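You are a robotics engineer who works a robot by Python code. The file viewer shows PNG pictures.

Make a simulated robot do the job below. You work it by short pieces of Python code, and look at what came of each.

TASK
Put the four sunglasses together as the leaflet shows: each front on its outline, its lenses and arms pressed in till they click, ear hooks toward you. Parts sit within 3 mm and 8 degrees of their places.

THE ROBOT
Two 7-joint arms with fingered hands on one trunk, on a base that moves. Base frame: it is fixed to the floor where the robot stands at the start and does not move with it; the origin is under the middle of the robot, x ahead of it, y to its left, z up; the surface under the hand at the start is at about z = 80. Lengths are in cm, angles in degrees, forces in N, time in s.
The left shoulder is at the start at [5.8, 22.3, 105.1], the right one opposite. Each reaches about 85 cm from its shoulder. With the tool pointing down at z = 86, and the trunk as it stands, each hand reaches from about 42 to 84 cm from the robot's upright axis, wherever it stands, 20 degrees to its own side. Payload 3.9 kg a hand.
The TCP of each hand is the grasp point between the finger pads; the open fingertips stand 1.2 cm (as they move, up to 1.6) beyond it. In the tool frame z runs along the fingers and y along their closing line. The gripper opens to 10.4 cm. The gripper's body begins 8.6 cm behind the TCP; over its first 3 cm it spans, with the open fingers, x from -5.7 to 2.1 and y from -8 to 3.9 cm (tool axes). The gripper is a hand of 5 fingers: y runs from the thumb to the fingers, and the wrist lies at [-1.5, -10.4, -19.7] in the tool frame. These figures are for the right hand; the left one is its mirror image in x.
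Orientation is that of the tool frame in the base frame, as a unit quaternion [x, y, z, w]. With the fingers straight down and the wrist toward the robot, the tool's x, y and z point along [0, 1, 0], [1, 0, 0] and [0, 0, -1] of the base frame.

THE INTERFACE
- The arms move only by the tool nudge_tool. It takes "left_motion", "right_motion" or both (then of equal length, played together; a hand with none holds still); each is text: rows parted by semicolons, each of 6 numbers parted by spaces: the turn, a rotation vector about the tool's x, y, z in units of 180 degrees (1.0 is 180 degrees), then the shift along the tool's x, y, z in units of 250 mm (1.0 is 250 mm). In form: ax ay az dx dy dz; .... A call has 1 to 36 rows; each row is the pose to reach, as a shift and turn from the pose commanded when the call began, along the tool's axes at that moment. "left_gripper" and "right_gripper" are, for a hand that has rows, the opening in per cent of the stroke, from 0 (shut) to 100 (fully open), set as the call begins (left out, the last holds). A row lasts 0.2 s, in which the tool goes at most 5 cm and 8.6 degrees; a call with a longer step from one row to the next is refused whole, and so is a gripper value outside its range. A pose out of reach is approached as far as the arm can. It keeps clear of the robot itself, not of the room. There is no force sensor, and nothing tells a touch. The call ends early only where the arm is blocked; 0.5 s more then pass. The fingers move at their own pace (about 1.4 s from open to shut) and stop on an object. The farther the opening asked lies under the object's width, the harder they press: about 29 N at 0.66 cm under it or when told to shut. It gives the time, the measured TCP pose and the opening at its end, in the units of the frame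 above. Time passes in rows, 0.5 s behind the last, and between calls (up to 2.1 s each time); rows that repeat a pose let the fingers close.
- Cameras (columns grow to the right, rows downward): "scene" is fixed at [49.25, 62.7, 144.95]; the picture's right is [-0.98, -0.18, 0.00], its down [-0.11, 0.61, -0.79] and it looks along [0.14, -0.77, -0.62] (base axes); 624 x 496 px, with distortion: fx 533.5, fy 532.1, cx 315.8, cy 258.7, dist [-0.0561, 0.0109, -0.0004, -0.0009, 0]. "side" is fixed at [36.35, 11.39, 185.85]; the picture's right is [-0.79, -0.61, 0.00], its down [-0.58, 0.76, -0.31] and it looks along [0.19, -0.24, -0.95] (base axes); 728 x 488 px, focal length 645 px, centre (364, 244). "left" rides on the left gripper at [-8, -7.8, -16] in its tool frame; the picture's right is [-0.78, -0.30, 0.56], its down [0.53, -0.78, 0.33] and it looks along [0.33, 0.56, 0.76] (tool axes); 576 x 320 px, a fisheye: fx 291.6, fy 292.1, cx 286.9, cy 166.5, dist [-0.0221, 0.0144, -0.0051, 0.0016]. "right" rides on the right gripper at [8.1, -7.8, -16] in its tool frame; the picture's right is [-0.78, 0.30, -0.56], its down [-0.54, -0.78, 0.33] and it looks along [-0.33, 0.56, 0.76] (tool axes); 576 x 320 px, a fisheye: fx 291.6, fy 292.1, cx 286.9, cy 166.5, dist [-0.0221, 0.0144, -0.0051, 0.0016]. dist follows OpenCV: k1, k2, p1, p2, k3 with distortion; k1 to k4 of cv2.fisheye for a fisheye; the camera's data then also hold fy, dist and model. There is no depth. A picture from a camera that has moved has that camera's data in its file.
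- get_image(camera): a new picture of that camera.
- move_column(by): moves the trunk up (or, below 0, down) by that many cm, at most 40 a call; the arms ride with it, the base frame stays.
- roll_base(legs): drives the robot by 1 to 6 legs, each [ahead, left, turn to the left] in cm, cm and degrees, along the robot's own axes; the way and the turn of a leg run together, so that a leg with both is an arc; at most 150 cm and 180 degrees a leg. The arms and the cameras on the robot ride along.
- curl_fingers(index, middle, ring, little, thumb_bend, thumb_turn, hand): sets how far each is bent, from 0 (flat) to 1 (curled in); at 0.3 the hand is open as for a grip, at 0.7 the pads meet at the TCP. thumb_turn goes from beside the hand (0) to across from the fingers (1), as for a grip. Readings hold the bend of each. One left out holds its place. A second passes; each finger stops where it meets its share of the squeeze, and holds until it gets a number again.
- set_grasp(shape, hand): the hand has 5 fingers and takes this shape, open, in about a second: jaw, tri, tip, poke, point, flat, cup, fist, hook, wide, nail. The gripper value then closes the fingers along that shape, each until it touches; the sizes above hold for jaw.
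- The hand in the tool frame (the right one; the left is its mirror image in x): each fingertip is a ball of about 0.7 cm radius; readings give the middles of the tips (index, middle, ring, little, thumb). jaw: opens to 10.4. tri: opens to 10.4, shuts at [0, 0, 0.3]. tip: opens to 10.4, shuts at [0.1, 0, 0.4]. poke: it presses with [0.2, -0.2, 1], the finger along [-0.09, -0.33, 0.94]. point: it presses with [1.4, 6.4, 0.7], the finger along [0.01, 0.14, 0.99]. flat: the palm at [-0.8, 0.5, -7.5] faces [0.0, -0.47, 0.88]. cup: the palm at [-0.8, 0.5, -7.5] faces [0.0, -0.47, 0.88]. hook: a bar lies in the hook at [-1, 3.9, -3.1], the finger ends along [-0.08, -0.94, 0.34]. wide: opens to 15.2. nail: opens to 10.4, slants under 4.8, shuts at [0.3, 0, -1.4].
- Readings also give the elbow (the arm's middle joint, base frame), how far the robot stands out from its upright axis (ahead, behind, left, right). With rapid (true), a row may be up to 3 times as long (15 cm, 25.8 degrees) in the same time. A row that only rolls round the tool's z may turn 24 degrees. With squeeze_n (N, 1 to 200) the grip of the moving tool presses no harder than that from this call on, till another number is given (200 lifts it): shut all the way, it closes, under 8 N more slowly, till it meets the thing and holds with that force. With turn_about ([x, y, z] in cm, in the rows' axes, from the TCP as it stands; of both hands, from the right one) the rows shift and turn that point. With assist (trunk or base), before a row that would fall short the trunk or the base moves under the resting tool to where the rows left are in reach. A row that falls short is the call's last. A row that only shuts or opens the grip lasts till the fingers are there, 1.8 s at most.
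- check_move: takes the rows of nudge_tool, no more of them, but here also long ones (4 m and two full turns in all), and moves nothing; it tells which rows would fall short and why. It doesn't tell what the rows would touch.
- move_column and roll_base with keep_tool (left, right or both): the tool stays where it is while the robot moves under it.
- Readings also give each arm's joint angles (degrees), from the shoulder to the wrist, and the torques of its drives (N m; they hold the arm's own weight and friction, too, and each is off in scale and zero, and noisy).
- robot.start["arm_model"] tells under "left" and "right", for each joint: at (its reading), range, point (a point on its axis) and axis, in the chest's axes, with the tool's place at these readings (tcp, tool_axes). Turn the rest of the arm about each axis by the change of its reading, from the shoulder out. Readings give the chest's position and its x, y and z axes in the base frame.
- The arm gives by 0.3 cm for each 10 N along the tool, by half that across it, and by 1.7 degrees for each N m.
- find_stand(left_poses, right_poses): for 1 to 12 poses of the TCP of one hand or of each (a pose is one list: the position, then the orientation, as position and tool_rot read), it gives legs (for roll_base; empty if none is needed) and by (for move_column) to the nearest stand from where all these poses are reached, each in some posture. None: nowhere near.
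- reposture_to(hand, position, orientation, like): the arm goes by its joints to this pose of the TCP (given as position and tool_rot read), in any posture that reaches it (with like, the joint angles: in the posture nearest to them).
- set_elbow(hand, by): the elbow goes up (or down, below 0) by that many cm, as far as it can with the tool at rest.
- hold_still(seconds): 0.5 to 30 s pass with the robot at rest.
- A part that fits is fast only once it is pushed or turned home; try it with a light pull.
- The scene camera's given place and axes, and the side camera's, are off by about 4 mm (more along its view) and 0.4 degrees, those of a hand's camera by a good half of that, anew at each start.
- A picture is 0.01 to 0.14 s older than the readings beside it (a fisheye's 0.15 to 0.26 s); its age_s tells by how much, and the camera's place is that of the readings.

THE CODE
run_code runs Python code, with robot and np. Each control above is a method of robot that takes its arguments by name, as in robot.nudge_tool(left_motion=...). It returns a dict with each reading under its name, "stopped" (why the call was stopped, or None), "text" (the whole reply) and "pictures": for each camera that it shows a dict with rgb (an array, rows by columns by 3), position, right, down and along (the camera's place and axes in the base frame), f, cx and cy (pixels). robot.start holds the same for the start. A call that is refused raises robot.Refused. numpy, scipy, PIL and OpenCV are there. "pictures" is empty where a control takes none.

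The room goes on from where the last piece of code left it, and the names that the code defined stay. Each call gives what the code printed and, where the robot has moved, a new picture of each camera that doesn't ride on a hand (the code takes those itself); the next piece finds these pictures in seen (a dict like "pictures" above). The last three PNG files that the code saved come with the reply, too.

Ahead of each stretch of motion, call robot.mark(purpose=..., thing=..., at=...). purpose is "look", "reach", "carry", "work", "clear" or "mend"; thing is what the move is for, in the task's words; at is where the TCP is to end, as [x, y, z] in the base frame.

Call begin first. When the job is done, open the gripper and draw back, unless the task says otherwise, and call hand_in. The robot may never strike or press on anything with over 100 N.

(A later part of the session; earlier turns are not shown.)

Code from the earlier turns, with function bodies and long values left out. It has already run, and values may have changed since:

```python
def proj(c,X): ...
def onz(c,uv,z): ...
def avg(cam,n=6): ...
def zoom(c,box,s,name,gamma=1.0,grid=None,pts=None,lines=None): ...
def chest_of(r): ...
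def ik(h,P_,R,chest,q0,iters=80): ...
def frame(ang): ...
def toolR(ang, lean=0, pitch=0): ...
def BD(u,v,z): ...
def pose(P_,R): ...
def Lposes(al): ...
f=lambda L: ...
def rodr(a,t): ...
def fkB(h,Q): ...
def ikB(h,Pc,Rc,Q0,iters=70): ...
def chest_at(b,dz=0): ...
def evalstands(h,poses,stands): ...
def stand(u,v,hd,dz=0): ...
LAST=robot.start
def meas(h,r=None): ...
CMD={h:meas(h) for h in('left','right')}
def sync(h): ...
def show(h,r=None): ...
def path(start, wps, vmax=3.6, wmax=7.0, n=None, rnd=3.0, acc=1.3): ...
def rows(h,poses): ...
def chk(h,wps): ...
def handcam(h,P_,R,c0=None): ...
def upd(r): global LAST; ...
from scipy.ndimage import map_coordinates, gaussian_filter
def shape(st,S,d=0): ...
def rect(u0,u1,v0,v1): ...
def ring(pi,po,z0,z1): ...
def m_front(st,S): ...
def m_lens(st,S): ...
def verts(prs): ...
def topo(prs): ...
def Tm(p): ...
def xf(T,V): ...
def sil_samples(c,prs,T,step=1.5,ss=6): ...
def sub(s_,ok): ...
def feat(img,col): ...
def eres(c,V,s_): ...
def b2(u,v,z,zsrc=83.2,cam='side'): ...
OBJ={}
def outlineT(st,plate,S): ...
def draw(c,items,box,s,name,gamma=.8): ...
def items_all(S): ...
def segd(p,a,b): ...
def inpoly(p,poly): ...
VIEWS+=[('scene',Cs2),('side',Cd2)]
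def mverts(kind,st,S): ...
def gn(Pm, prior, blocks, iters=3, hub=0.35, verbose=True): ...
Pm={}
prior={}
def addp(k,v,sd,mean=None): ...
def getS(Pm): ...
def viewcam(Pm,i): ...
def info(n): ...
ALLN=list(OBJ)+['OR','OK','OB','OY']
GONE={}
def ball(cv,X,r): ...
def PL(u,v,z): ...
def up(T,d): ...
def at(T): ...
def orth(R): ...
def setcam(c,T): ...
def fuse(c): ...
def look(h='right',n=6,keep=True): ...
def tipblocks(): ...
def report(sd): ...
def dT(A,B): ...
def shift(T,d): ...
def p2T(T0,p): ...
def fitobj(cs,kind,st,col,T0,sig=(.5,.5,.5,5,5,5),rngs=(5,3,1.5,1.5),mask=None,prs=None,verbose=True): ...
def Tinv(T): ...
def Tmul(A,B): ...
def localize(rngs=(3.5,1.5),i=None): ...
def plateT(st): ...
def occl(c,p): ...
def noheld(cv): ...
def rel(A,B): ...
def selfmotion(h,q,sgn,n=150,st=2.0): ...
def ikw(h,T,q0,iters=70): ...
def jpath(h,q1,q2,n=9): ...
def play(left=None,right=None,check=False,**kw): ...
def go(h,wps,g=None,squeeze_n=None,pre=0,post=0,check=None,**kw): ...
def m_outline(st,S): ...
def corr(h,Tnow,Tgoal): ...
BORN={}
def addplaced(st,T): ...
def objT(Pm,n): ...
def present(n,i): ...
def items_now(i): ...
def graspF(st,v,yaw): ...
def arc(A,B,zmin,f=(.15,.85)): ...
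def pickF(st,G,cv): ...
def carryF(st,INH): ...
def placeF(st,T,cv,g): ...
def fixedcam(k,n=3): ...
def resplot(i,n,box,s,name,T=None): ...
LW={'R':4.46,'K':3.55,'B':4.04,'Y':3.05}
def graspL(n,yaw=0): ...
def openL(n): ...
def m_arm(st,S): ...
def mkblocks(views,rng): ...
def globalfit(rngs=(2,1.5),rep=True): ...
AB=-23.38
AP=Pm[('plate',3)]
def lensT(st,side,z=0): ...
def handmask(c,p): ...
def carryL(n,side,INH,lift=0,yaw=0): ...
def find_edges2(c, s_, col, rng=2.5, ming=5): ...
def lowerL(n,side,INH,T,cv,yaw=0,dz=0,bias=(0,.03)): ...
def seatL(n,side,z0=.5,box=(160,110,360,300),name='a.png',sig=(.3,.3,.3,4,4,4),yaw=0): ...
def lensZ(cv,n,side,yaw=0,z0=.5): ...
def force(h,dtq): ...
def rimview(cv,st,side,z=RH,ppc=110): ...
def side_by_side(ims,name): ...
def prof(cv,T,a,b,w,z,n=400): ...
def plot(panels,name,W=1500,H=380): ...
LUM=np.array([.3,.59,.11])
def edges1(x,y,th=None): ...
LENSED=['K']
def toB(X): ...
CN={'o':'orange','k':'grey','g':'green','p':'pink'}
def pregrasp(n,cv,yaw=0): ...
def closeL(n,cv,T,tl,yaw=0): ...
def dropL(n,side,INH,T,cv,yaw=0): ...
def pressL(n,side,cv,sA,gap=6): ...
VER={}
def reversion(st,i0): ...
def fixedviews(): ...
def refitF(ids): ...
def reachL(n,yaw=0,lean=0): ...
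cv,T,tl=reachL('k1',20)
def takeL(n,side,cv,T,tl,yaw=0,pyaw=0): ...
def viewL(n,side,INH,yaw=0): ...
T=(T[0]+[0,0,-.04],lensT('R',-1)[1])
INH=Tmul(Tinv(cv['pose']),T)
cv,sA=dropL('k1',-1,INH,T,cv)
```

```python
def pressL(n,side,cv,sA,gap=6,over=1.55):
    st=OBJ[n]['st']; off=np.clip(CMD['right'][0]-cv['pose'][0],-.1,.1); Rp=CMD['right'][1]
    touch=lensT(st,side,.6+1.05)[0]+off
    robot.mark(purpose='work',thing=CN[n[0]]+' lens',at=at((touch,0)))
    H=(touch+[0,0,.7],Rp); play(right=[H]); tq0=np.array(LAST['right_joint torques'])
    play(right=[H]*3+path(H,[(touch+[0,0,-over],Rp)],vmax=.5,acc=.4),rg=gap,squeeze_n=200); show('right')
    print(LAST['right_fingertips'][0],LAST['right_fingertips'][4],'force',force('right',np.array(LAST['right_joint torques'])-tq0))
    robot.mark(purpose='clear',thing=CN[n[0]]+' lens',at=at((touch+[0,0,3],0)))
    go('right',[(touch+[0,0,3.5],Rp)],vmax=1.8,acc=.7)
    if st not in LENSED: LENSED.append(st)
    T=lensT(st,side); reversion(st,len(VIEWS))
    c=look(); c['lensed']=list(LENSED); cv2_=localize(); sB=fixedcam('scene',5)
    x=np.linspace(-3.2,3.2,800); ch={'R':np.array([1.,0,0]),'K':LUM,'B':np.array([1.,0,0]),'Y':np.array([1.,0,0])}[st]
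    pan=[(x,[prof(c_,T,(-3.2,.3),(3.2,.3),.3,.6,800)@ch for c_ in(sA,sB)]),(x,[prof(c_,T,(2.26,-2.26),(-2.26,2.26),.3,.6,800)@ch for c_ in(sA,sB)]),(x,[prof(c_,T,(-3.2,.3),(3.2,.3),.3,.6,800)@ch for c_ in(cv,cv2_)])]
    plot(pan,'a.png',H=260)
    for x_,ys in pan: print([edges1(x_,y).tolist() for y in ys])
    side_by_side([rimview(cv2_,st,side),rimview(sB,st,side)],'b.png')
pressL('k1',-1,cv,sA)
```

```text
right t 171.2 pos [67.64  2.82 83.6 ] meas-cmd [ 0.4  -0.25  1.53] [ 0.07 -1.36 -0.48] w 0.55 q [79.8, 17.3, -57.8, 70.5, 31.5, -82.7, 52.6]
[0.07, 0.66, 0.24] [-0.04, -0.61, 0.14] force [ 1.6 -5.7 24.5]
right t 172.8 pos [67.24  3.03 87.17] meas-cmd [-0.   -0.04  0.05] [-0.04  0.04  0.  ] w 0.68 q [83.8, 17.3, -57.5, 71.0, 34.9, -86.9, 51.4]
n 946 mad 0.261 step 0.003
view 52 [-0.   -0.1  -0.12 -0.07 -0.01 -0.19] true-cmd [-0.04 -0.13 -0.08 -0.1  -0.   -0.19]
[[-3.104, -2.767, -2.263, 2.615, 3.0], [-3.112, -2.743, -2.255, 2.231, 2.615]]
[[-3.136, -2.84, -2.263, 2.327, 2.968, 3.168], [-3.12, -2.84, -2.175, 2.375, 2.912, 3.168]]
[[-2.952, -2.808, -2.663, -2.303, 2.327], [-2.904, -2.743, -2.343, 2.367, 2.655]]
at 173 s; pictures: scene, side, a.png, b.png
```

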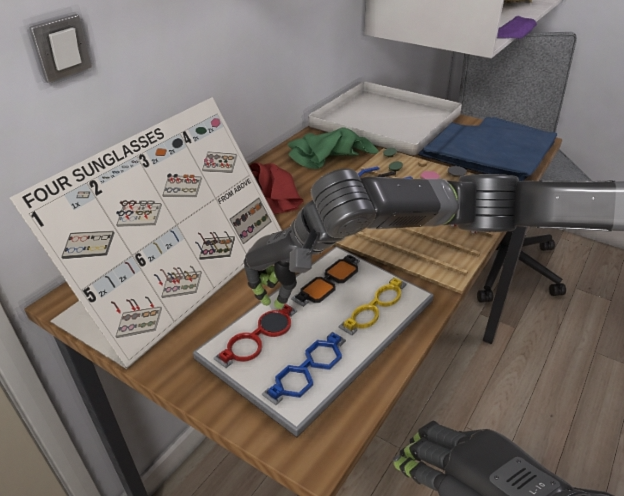

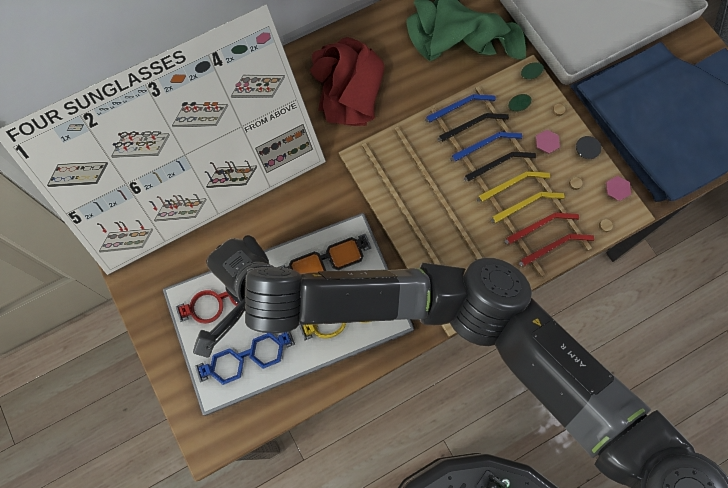

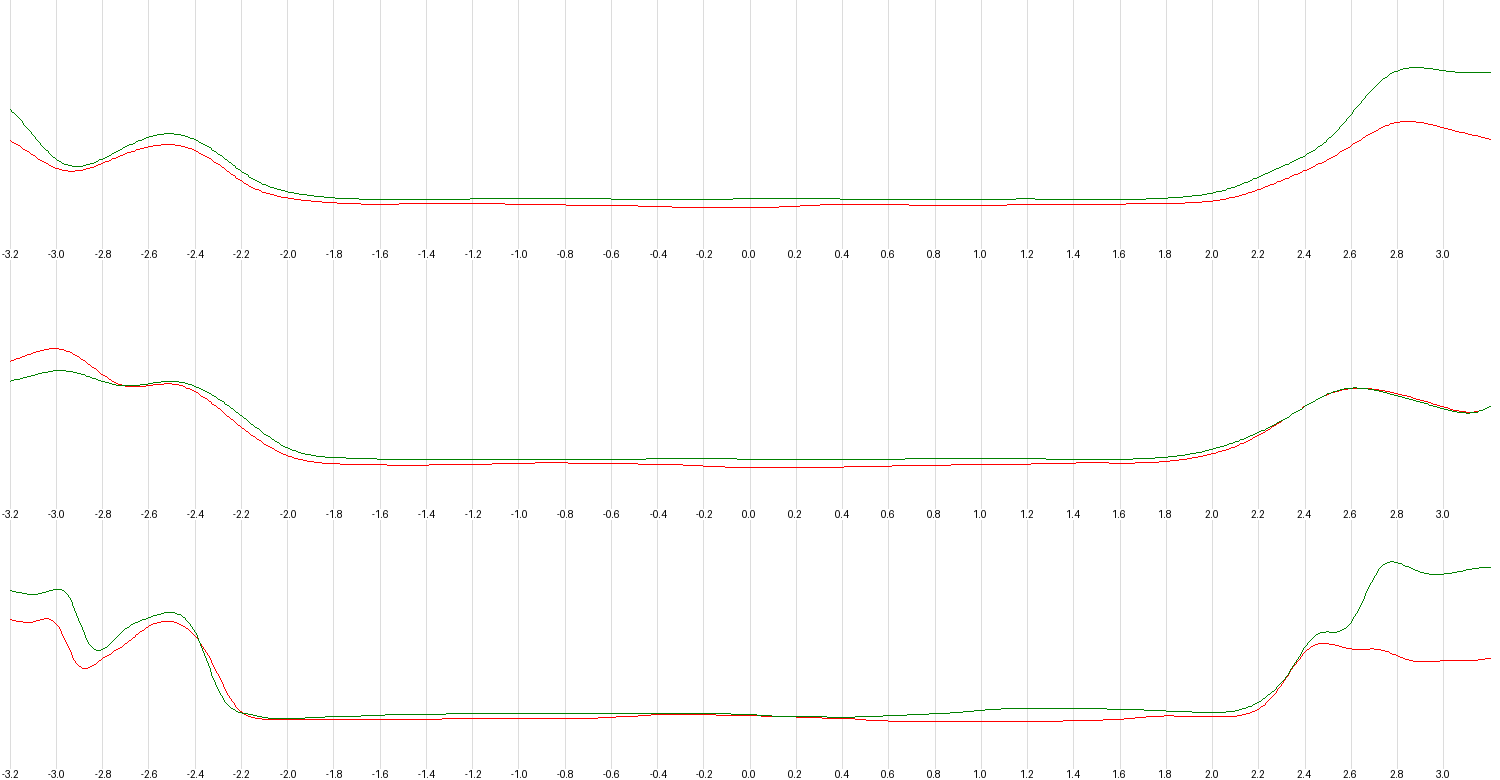

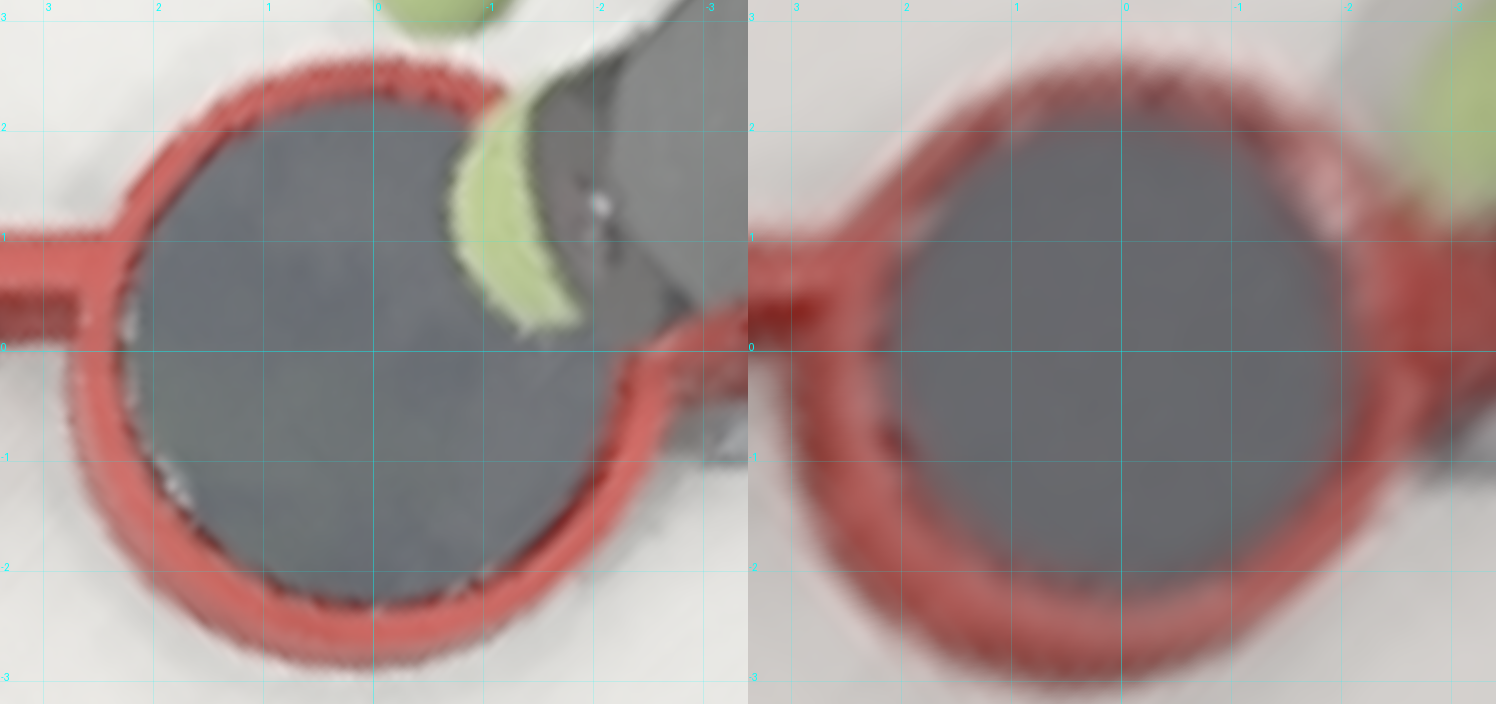

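```python
cv=viewcam(Pm,52); c51=viewcam(Pm,51)
side_by_side([zoom(c51,(222,178,312,275),8,None,.7),zoom(cv,(205,178,295,275),8,None,.7)],'a.png')
cl=look('left',12); cl['lensed']=list(LENSED); cl['skip']=[n for n in ALLN if n[0]!='F']; cl=localize()
sB=fixedcam('scene',6)
side_by_side([zoom(cl,(285,55,330,100),16,None,.7),zoom(sB,(252,298,297,343),16,None,.7)],'b.png')
for c_ in(c51,cv):
    T0=lensT('R',-1,.6)
    s_=sil_samples(c_,[(shape('R',getS(Pm),0),-.01,0)],T0,step=1); s_=sub(s_,~occl(c_,s_['p'])); s_=find_edges2(c_,s_,'grey',3)
    Xp=(onz(c_,s_['e'],T0[0][2])-T0[0])@T0[1]; a=np.degrees(np.arctan2(Xp[:,1],Xp[:,0])); rr=np.hypot(Xp[:,0],Xp[:,1])
    print({k:round(float(np.median(rr[abs(a-k)<15])),2) for k in range(-180,180,30) if (abs(a-k)<15).sum()>2})
```

```text
n 581 mad 0.188 step 0.0
view 53 [-0.04 -0.07  0.06 -0.09 -0.04  0.02] true-cmd [ 0.1   0.01  0.14 -0.08  0.09 -0.17]
{-180: 2.26, -150: 2.36, -120: 2.22, -90: 2.2, -60: 2.25, -30: 2.34, 0: 2.36, 30: 2.39, 60: 2.38, 90: 2.36, 120: 2.35, 150: 2.35}
{-180: 2.38, -150: 2.4, -120: 2.39, -90: 2.2, -30: 2.43, 0: 2.41, 30: 2.41, 60: 2.38, 90: 2.37, 120: 2.36, 150: 2.35}
at 173 s; pictures: a.png, b.png
```

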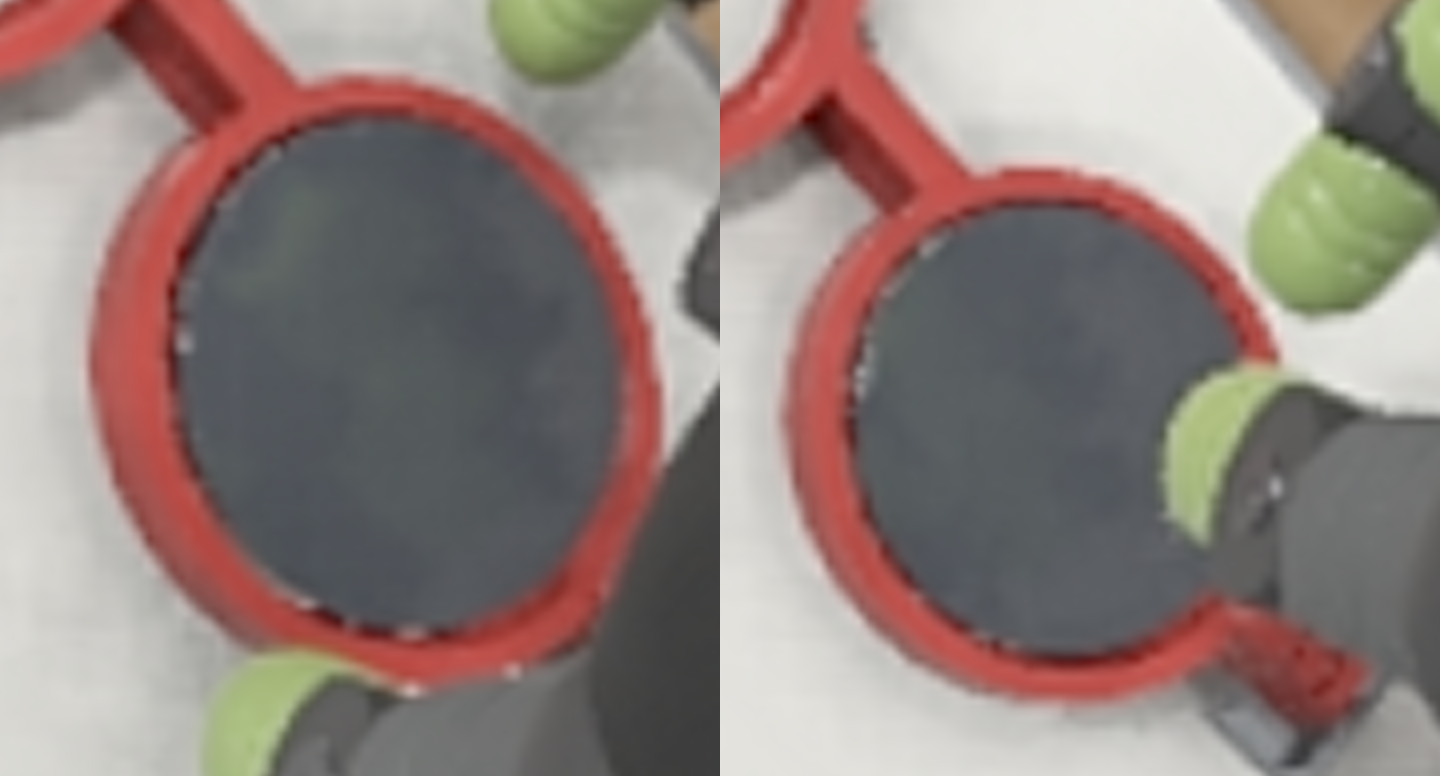

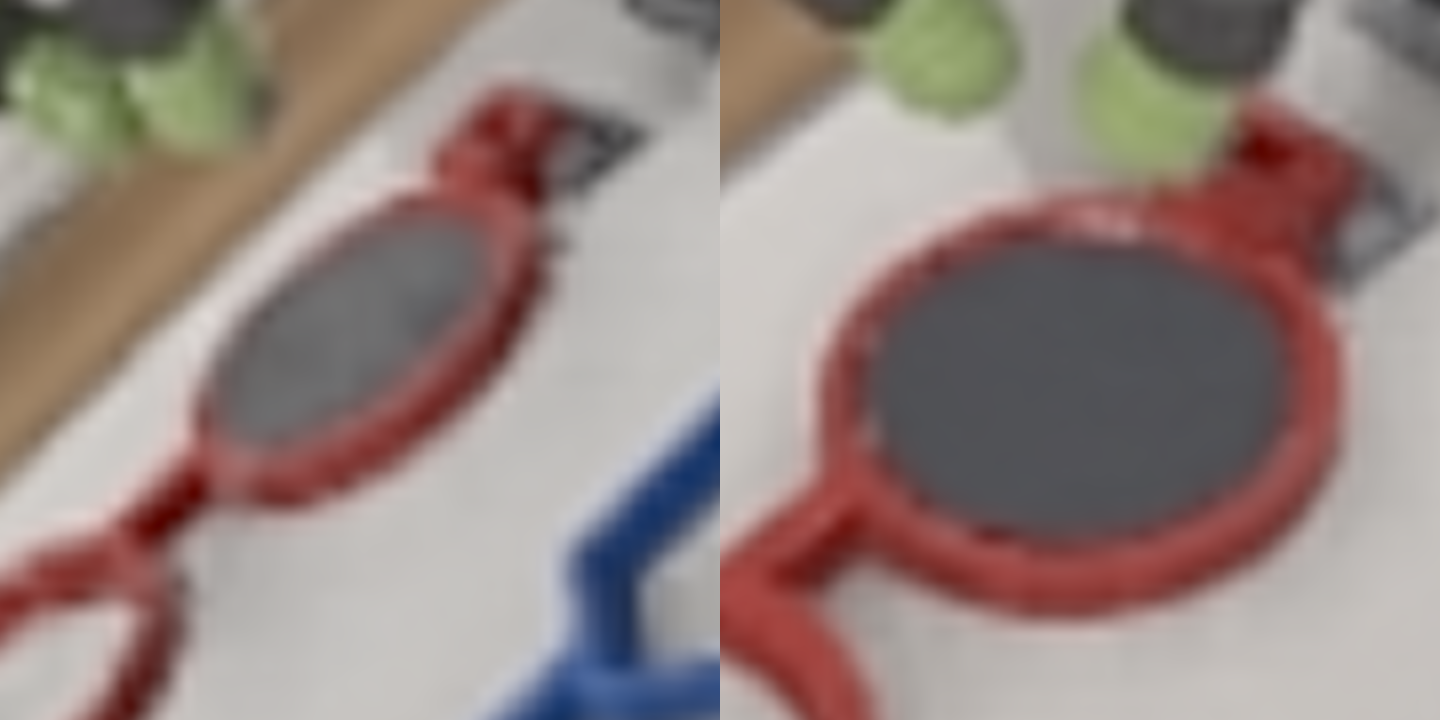

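```python
def radial(c_,T,ch,z=.6,angs=range(-180,180,45),rr=np.linspace(1.7,3.1,200),half=14):
    out=[]
    for a in angs:
        t=np.radians(a+np.linspace(-half,half,25)); X=np.stack([rr[:,None]*np.cos(t),rr[:,None]*np.sin(t),np.full((len(rr),25),z)],-1)
        uv=proj(c_,xf(T,X)); out.append(map_coordinates(np.asarray(c_['rgb'],np.float32)@ch,[uv[...,1],uv[...,0]],order=3).mean(1))
    return out
refitF([52,53]); cv=viewcam(Pm,52)
Tb=(xf(objT(Pm,'FR_1'),np.array([0,-Pm['dl'],0])),objT(Pm,'FR_1')[1]); Ta=lensT('R',-1); rr=np.linspace(1.7,3.1,200); angs=[0,45,90,135,180]
A=radial(c51,Tb,LUM,angs=angs); B=radial(cv,Ta,LUM,angs=angs); 
plot([(rr,[2.2*a-60,2.2*b-60]) for a,b in zip(A,B)],'a.png',W=900,H=240)
```

```text
fronts {'R': [-0.03, 0.09, -0.25], 'K': [-0.13, 0.02, -0.25], 'B': [-0.02, 0.02, 0.06], 'Y': [-0.06, 0.06, 0.18]}
at 173 s; pictures: a.png
```

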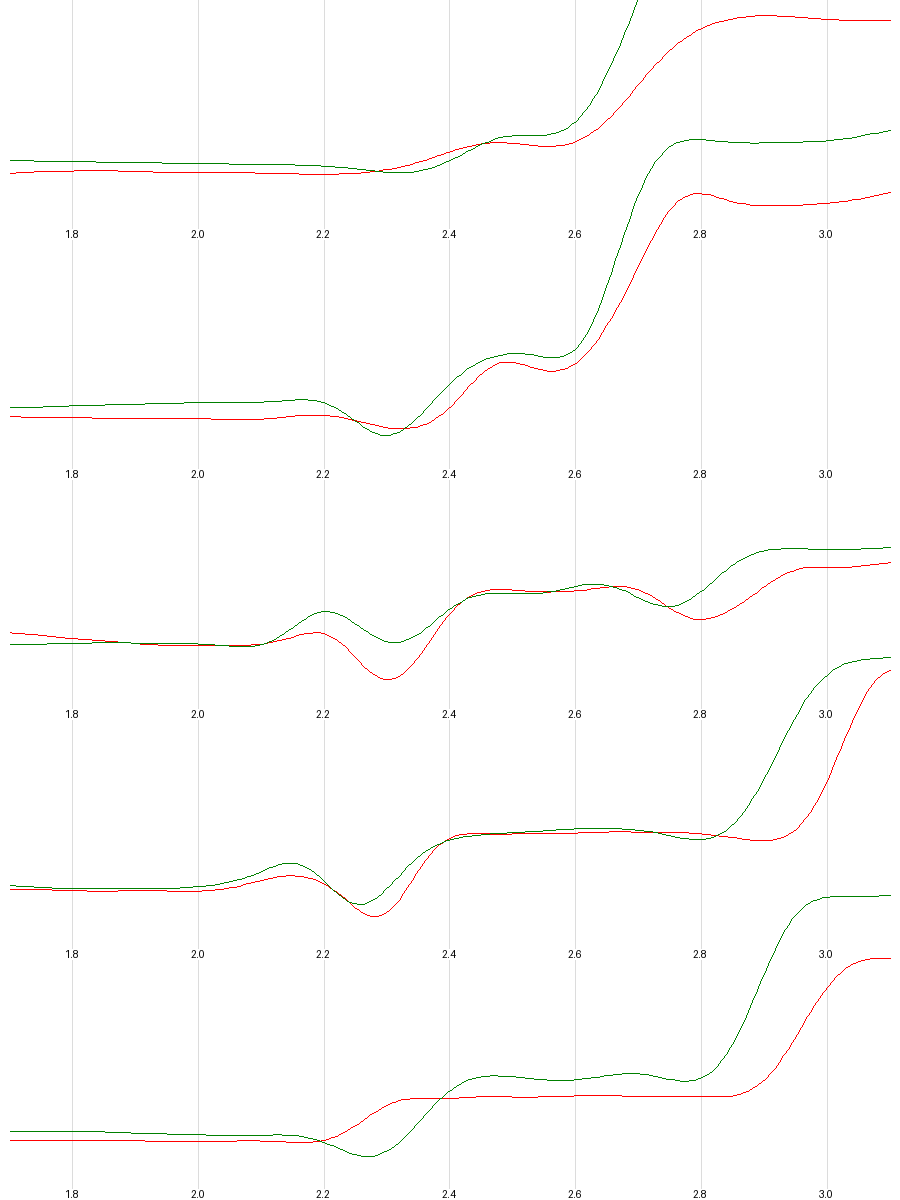

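```python
for st in'RKBY': pass
i0=max(BORN['F'+s_] for s_ in'RKBY')
for st in'KBY':
    pass
# undo the common drift of the last refit with the fixed views taken before
for rng in(3,1.5): gn(Pm,{(n,j):prior[(n,j)] for n in('FK','FB','FY') for j in(0,1,3)},mkblocks([45,46],rng),iters=2,hub=.5,verbose=False)
for j in(0,1,3): Pm[('FR',j)]=Pm[('FR_1',j)]
lA=cl; sA2=sB; Hov=CMD['right']; Rp=Hov[1]; touch=lensT('R',-1,1.65)[0]+frame(AP)@np.array([-.1,0,0])
robot.mark(purpose='work',thing='grey lens',at=at((touch,0))); tq0=np.array(LAST['right_joint torques'])
play(right=path(Hov,[(touch+[0,0,.3],Rp)],n=4)+path((touch+[0,0,.3],Rp),[(touch+[0,0,-1.6],Rp)],vmax=.45,acc=.45),rg=14); show('right')
print(LAST['right_fingertips'],force('right',np.array(LAST['right_joint torques'])-tq0))
c=look(); c['lensed']=list(LENSED); cv=localize()
tp=xf(cv['pose'],cv['tips']); T=lensT('R',-1); print('tips in rim frame',np.round((tp[[0,4]]-T[0])@T[1],2).tolist())
zoom(cv,(200,150,330,290),8,'a.png',.7)
```

```text
right t 175.3 pos [67.11  2.93 83.63] meas-cmd [ 0.05 -0.09  1.71] [ 0.17 -1.12 -0.32] w 1.64 q [79.6, 17.8, -58.0, 71.5, 31.8, -83.0, 52.9]
[[0.03, 1.32, 0.21], [-0.82, -0.33, -4.67], [-2.49, -0.7, -5.57], [-3.75, -0.84, -6.24], [0.03, -1.54, 0.31]] [-3.9 -4.8 25. ]
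n 1047 mad 0.275 step 0.006
view 54 [ 0.03 -0.06  0.07 -0.14  0.   -0.2 ] true-cmd [ 0.03 -0.18  1.69 -0.04 -1.18 -0.4 ]
tips in rim frame [[1.26, 0.33, 1.57], [-1.44, -0.61, 1.39]]
at 175 s; pictures: scene, side, a.png
```

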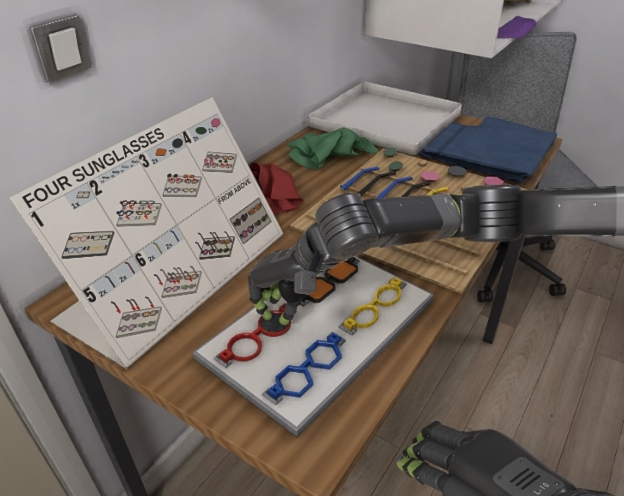

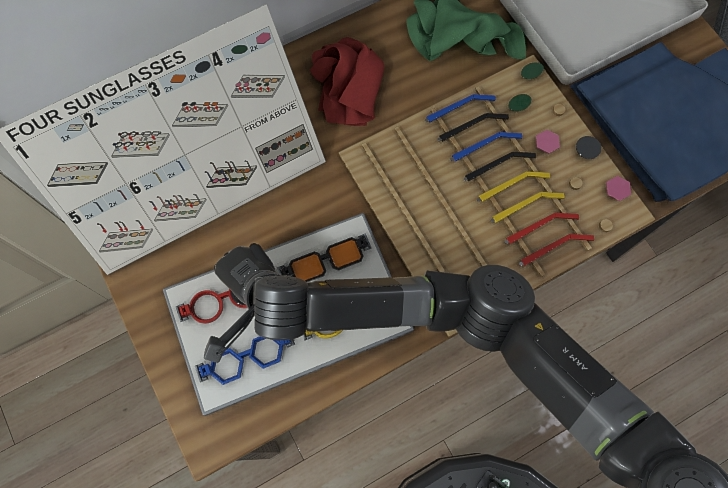

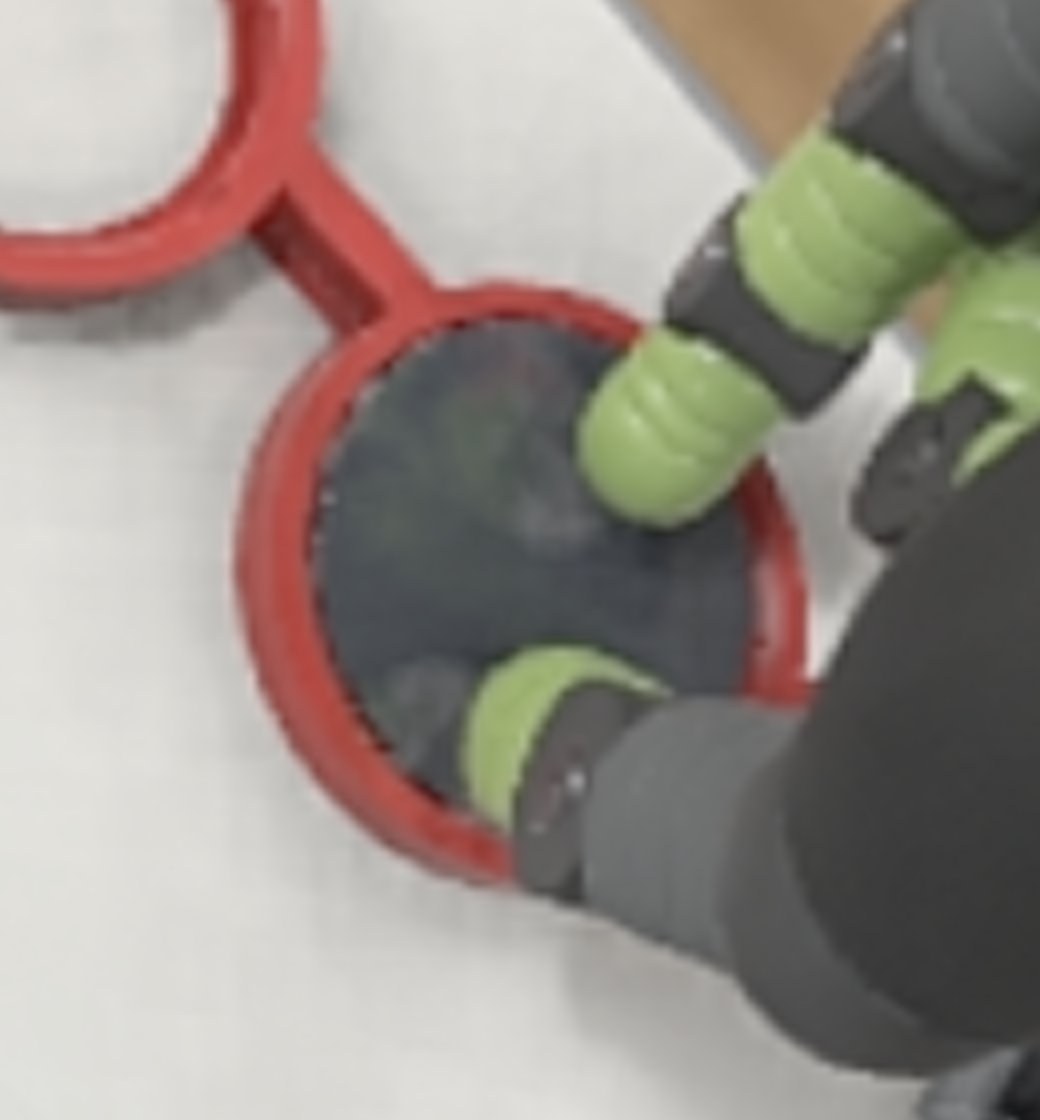

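```python
lL=look('left',10,keep=False); sL=fixedcam('scene',4)
robot.mark(purpose='clear',thing='grey lens',at=at(Hov))
go('right',[Hov],vmax=1.8,acc=.7)
lB=look('left',16,keep=False); sB=fixedcam('scene',6)
def like(c,ref): d=dict(ref); d['rgb']=c['rgb']; return d
lL=like(lL,lA); lB=like(lB,lA)
x=np.linspace(-5,5,800); d=np.array([np.cos(np.radians(-14)),np.sin(np.radians(-14))]); RG=np.array([1.,-1,0])
pan=[(x,[prof(c_,lensT('R',s_),-5*d,5*d,.5,.6,800)@RG*2+40 for c_,s_ in((lA,-1),(lB,-1),(lB,1))]),
     (x,[prof(c_,lensT(st,s_),-5*d,5*d,.5,.6,800)@LUM for c_,st,s_ in((lA,'R',-1),(lB,'R',-1),(lB,'K',1),(lB,'K',-1))]),
     (x,[prof(c_,lensT('R',-1),(3.54,-3.54),(-3.54,3.54),.5,.6,800)@np.array([1.,0,0]) for c_ in(sA,sA2,sB)])]
plot(pan,'a.png',H=300)
side_by_side([zoom(lL,(285,55,330,100),16,None,.7),zoom(lB,(285,55,330,100),16,None,.7)],'b.png')
```

```text
right t 177.1 pos [67.13  3.09 87.06] meas-cmd [-0.11  0.02 -0.06] [-0.13 -0.04 -0.16] w 1.46 q [82.9, 17.1, -56.4, 71.5, 33.8, -87.4, 51.1]
at 177 s; pictures: scene, side, a.png, b.png
```

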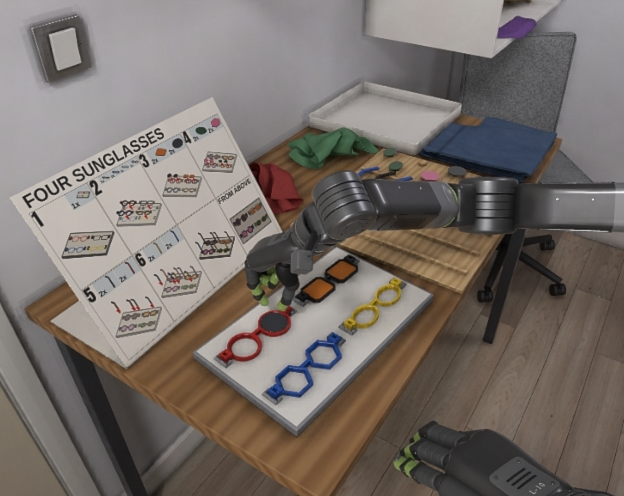

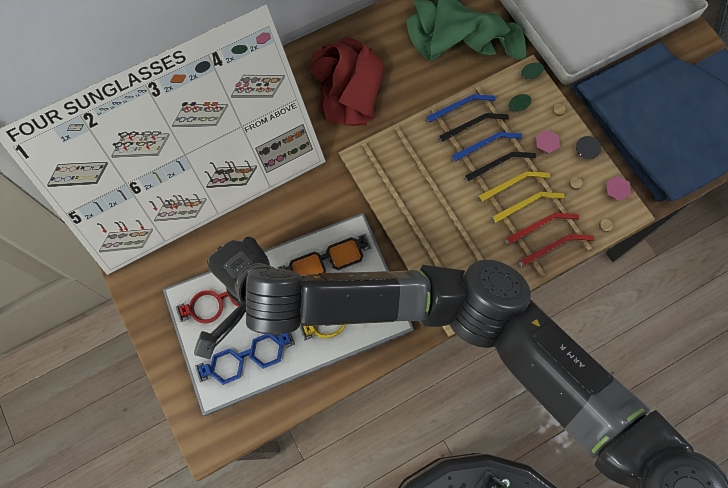

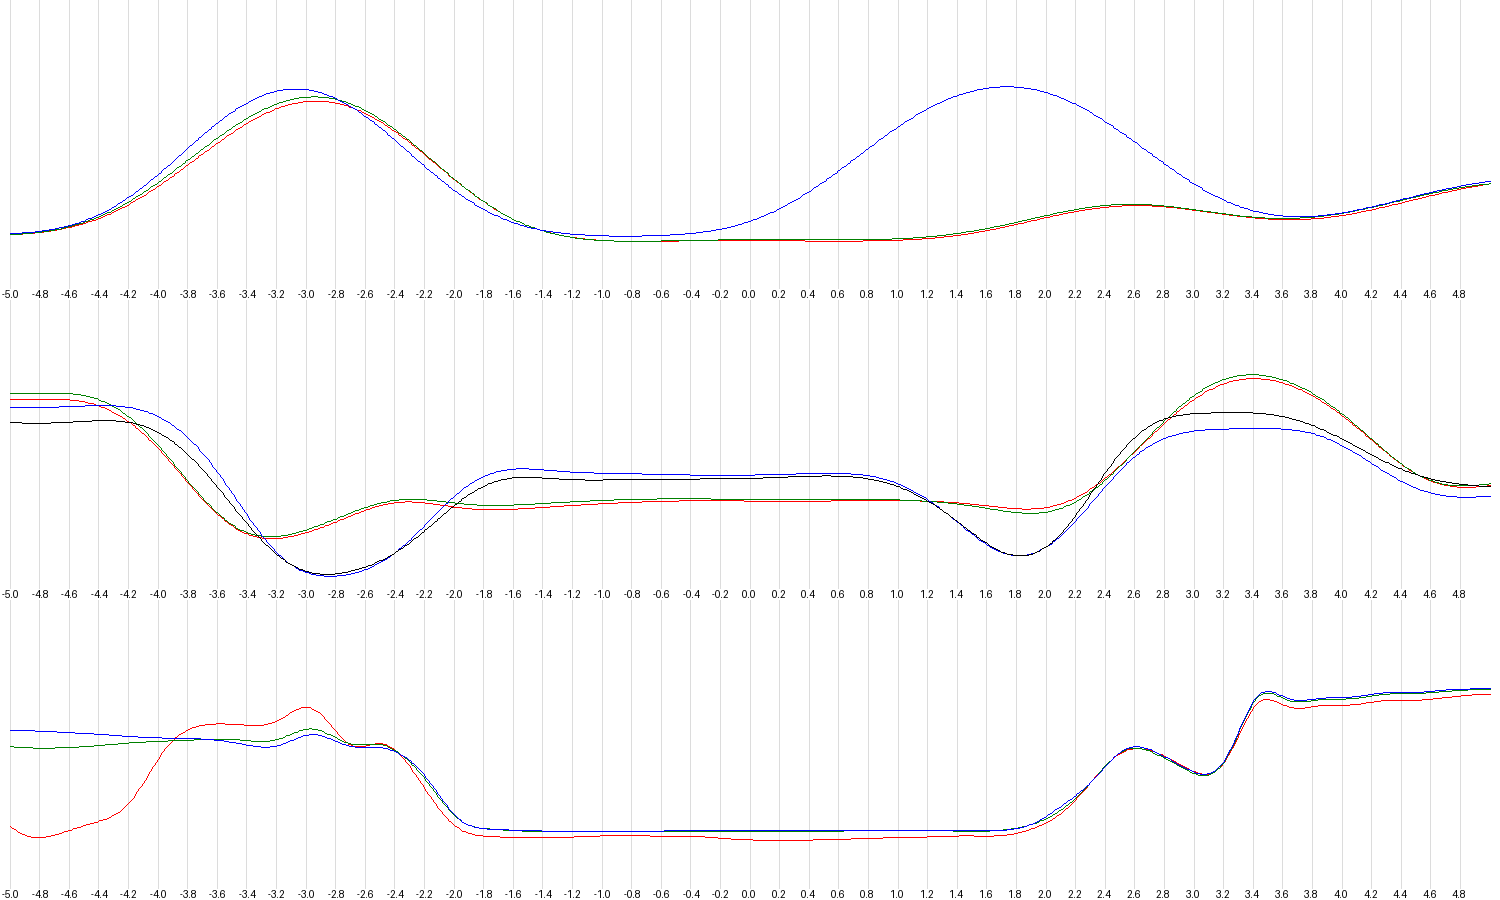

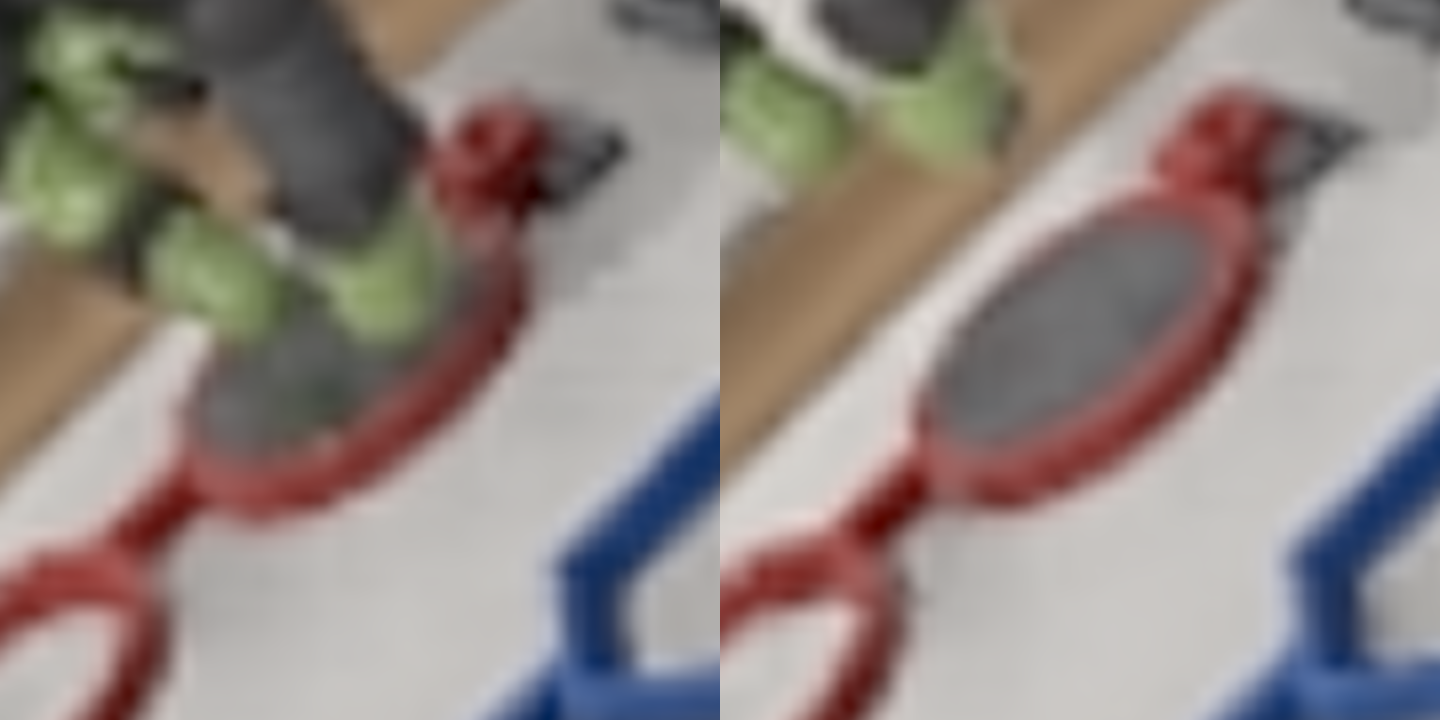

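```python
import inspect
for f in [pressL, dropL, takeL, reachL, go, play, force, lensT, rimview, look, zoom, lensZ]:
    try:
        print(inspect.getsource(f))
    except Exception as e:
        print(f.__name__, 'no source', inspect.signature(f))
print(LAST.keys())
```

```text
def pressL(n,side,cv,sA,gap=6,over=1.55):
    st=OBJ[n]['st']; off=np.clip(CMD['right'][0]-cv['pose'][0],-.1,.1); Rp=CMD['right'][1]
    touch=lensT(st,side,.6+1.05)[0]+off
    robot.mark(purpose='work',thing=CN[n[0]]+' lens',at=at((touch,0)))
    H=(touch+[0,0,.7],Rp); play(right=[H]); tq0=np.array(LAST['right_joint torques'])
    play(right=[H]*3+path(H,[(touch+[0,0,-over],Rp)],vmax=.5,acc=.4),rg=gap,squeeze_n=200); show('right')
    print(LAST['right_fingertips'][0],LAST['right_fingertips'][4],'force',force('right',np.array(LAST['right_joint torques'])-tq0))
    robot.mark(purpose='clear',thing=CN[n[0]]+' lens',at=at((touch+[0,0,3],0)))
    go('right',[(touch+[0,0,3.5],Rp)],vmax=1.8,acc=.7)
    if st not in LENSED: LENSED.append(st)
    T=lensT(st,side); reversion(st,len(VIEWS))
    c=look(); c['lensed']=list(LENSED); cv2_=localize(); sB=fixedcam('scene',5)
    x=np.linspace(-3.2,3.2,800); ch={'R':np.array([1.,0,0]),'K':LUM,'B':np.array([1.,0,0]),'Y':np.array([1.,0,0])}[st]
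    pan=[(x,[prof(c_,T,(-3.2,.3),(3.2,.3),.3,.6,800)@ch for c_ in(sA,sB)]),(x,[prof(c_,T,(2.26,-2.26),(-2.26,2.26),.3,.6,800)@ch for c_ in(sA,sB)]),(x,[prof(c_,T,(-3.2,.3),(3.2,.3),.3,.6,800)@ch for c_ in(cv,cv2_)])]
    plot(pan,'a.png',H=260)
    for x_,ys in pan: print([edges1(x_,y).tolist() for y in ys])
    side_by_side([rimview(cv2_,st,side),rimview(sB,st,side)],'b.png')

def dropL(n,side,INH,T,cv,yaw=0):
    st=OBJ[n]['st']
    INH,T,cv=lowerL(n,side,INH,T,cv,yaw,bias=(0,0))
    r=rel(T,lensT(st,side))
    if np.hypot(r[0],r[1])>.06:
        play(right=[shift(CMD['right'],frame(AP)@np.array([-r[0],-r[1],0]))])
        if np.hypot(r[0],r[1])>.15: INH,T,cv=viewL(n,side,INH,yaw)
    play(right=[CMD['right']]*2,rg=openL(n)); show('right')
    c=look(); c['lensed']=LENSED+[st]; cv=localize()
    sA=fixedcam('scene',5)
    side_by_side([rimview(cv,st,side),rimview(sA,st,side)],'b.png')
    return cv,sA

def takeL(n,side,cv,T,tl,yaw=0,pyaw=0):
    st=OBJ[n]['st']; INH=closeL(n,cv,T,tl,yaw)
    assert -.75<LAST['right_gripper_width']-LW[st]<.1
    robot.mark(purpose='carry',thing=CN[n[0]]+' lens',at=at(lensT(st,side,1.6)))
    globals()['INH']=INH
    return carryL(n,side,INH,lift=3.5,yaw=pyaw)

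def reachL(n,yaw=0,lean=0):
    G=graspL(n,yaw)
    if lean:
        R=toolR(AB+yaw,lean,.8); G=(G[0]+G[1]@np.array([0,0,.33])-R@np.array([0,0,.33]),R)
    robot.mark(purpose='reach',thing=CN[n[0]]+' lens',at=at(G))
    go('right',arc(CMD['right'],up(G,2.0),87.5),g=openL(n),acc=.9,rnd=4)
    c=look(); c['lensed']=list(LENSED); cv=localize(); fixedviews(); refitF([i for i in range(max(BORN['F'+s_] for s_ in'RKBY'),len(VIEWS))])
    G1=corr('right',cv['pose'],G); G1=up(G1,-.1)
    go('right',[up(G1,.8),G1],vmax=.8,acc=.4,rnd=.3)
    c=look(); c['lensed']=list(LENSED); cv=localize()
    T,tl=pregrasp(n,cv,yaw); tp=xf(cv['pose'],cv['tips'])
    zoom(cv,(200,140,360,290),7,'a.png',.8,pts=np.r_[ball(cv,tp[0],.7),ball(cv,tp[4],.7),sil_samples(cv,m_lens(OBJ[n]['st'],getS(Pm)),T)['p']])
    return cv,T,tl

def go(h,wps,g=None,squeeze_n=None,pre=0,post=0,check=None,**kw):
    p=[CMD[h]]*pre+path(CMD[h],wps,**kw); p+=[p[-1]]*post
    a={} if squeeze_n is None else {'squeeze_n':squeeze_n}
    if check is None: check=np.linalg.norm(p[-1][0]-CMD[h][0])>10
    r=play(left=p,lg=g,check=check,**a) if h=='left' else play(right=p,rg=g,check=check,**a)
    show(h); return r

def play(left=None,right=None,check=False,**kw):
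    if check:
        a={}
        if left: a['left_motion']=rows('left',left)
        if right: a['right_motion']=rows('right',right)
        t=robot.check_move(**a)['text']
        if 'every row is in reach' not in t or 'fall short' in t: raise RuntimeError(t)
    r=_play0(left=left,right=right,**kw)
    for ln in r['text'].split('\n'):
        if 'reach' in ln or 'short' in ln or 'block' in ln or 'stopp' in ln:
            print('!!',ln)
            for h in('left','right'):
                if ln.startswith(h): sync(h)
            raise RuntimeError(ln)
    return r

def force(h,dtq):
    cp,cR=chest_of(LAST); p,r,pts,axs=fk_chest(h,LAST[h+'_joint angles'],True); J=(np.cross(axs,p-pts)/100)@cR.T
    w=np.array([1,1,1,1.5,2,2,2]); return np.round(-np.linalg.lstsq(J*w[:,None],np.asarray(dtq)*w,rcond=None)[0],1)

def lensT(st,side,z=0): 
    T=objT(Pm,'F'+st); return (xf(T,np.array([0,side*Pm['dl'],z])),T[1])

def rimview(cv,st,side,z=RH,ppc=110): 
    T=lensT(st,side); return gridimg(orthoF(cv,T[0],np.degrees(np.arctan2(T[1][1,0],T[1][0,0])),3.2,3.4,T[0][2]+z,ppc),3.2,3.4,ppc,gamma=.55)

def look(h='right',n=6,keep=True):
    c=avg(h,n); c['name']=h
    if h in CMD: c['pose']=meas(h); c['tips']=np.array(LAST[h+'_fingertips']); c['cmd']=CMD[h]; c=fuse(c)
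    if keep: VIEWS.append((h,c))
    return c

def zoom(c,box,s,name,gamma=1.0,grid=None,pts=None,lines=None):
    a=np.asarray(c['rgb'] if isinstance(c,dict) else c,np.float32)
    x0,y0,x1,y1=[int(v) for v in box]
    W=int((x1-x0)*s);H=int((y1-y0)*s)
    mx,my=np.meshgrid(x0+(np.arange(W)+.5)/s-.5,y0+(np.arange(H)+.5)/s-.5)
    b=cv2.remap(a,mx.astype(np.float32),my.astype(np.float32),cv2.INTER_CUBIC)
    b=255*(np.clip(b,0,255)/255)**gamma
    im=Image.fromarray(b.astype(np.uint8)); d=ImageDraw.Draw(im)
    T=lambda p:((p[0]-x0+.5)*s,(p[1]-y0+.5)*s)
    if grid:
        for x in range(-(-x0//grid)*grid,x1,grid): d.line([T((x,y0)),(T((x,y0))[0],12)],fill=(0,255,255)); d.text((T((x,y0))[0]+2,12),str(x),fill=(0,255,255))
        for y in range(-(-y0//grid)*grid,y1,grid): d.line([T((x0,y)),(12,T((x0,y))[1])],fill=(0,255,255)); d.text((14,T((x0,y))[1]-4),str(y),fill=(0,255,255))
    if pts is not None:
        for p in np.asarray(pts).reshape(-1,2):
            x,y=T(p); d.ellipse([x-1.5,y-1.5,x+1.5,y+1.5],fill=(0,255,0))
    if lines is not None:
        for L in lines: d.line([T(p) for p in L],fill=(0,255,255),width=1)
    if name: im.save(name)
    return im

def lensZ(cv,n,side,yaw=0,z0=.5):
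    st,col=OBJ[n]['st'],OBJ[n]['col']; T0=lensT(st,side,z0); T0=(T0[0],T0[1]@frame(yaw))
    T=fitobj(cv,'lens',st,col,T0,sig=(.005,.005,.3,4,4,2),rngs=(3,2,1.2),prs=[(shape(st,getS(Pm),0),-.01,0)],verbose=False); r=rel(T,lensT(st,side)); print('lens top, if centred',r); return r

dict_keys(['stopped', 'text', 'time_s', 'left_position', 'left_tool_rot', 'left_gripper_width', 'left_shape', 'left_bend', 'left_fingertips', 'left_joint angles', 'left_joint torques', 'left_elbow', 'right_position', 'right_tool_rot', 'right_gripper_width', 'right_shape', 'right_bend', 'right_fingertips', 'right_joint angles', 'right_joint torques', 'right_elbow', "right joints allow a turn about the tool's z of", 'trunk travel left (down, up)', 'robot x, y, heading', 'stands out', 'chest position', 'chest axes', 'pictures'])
at 177 s; pictures: none, as the robot has not moved
```

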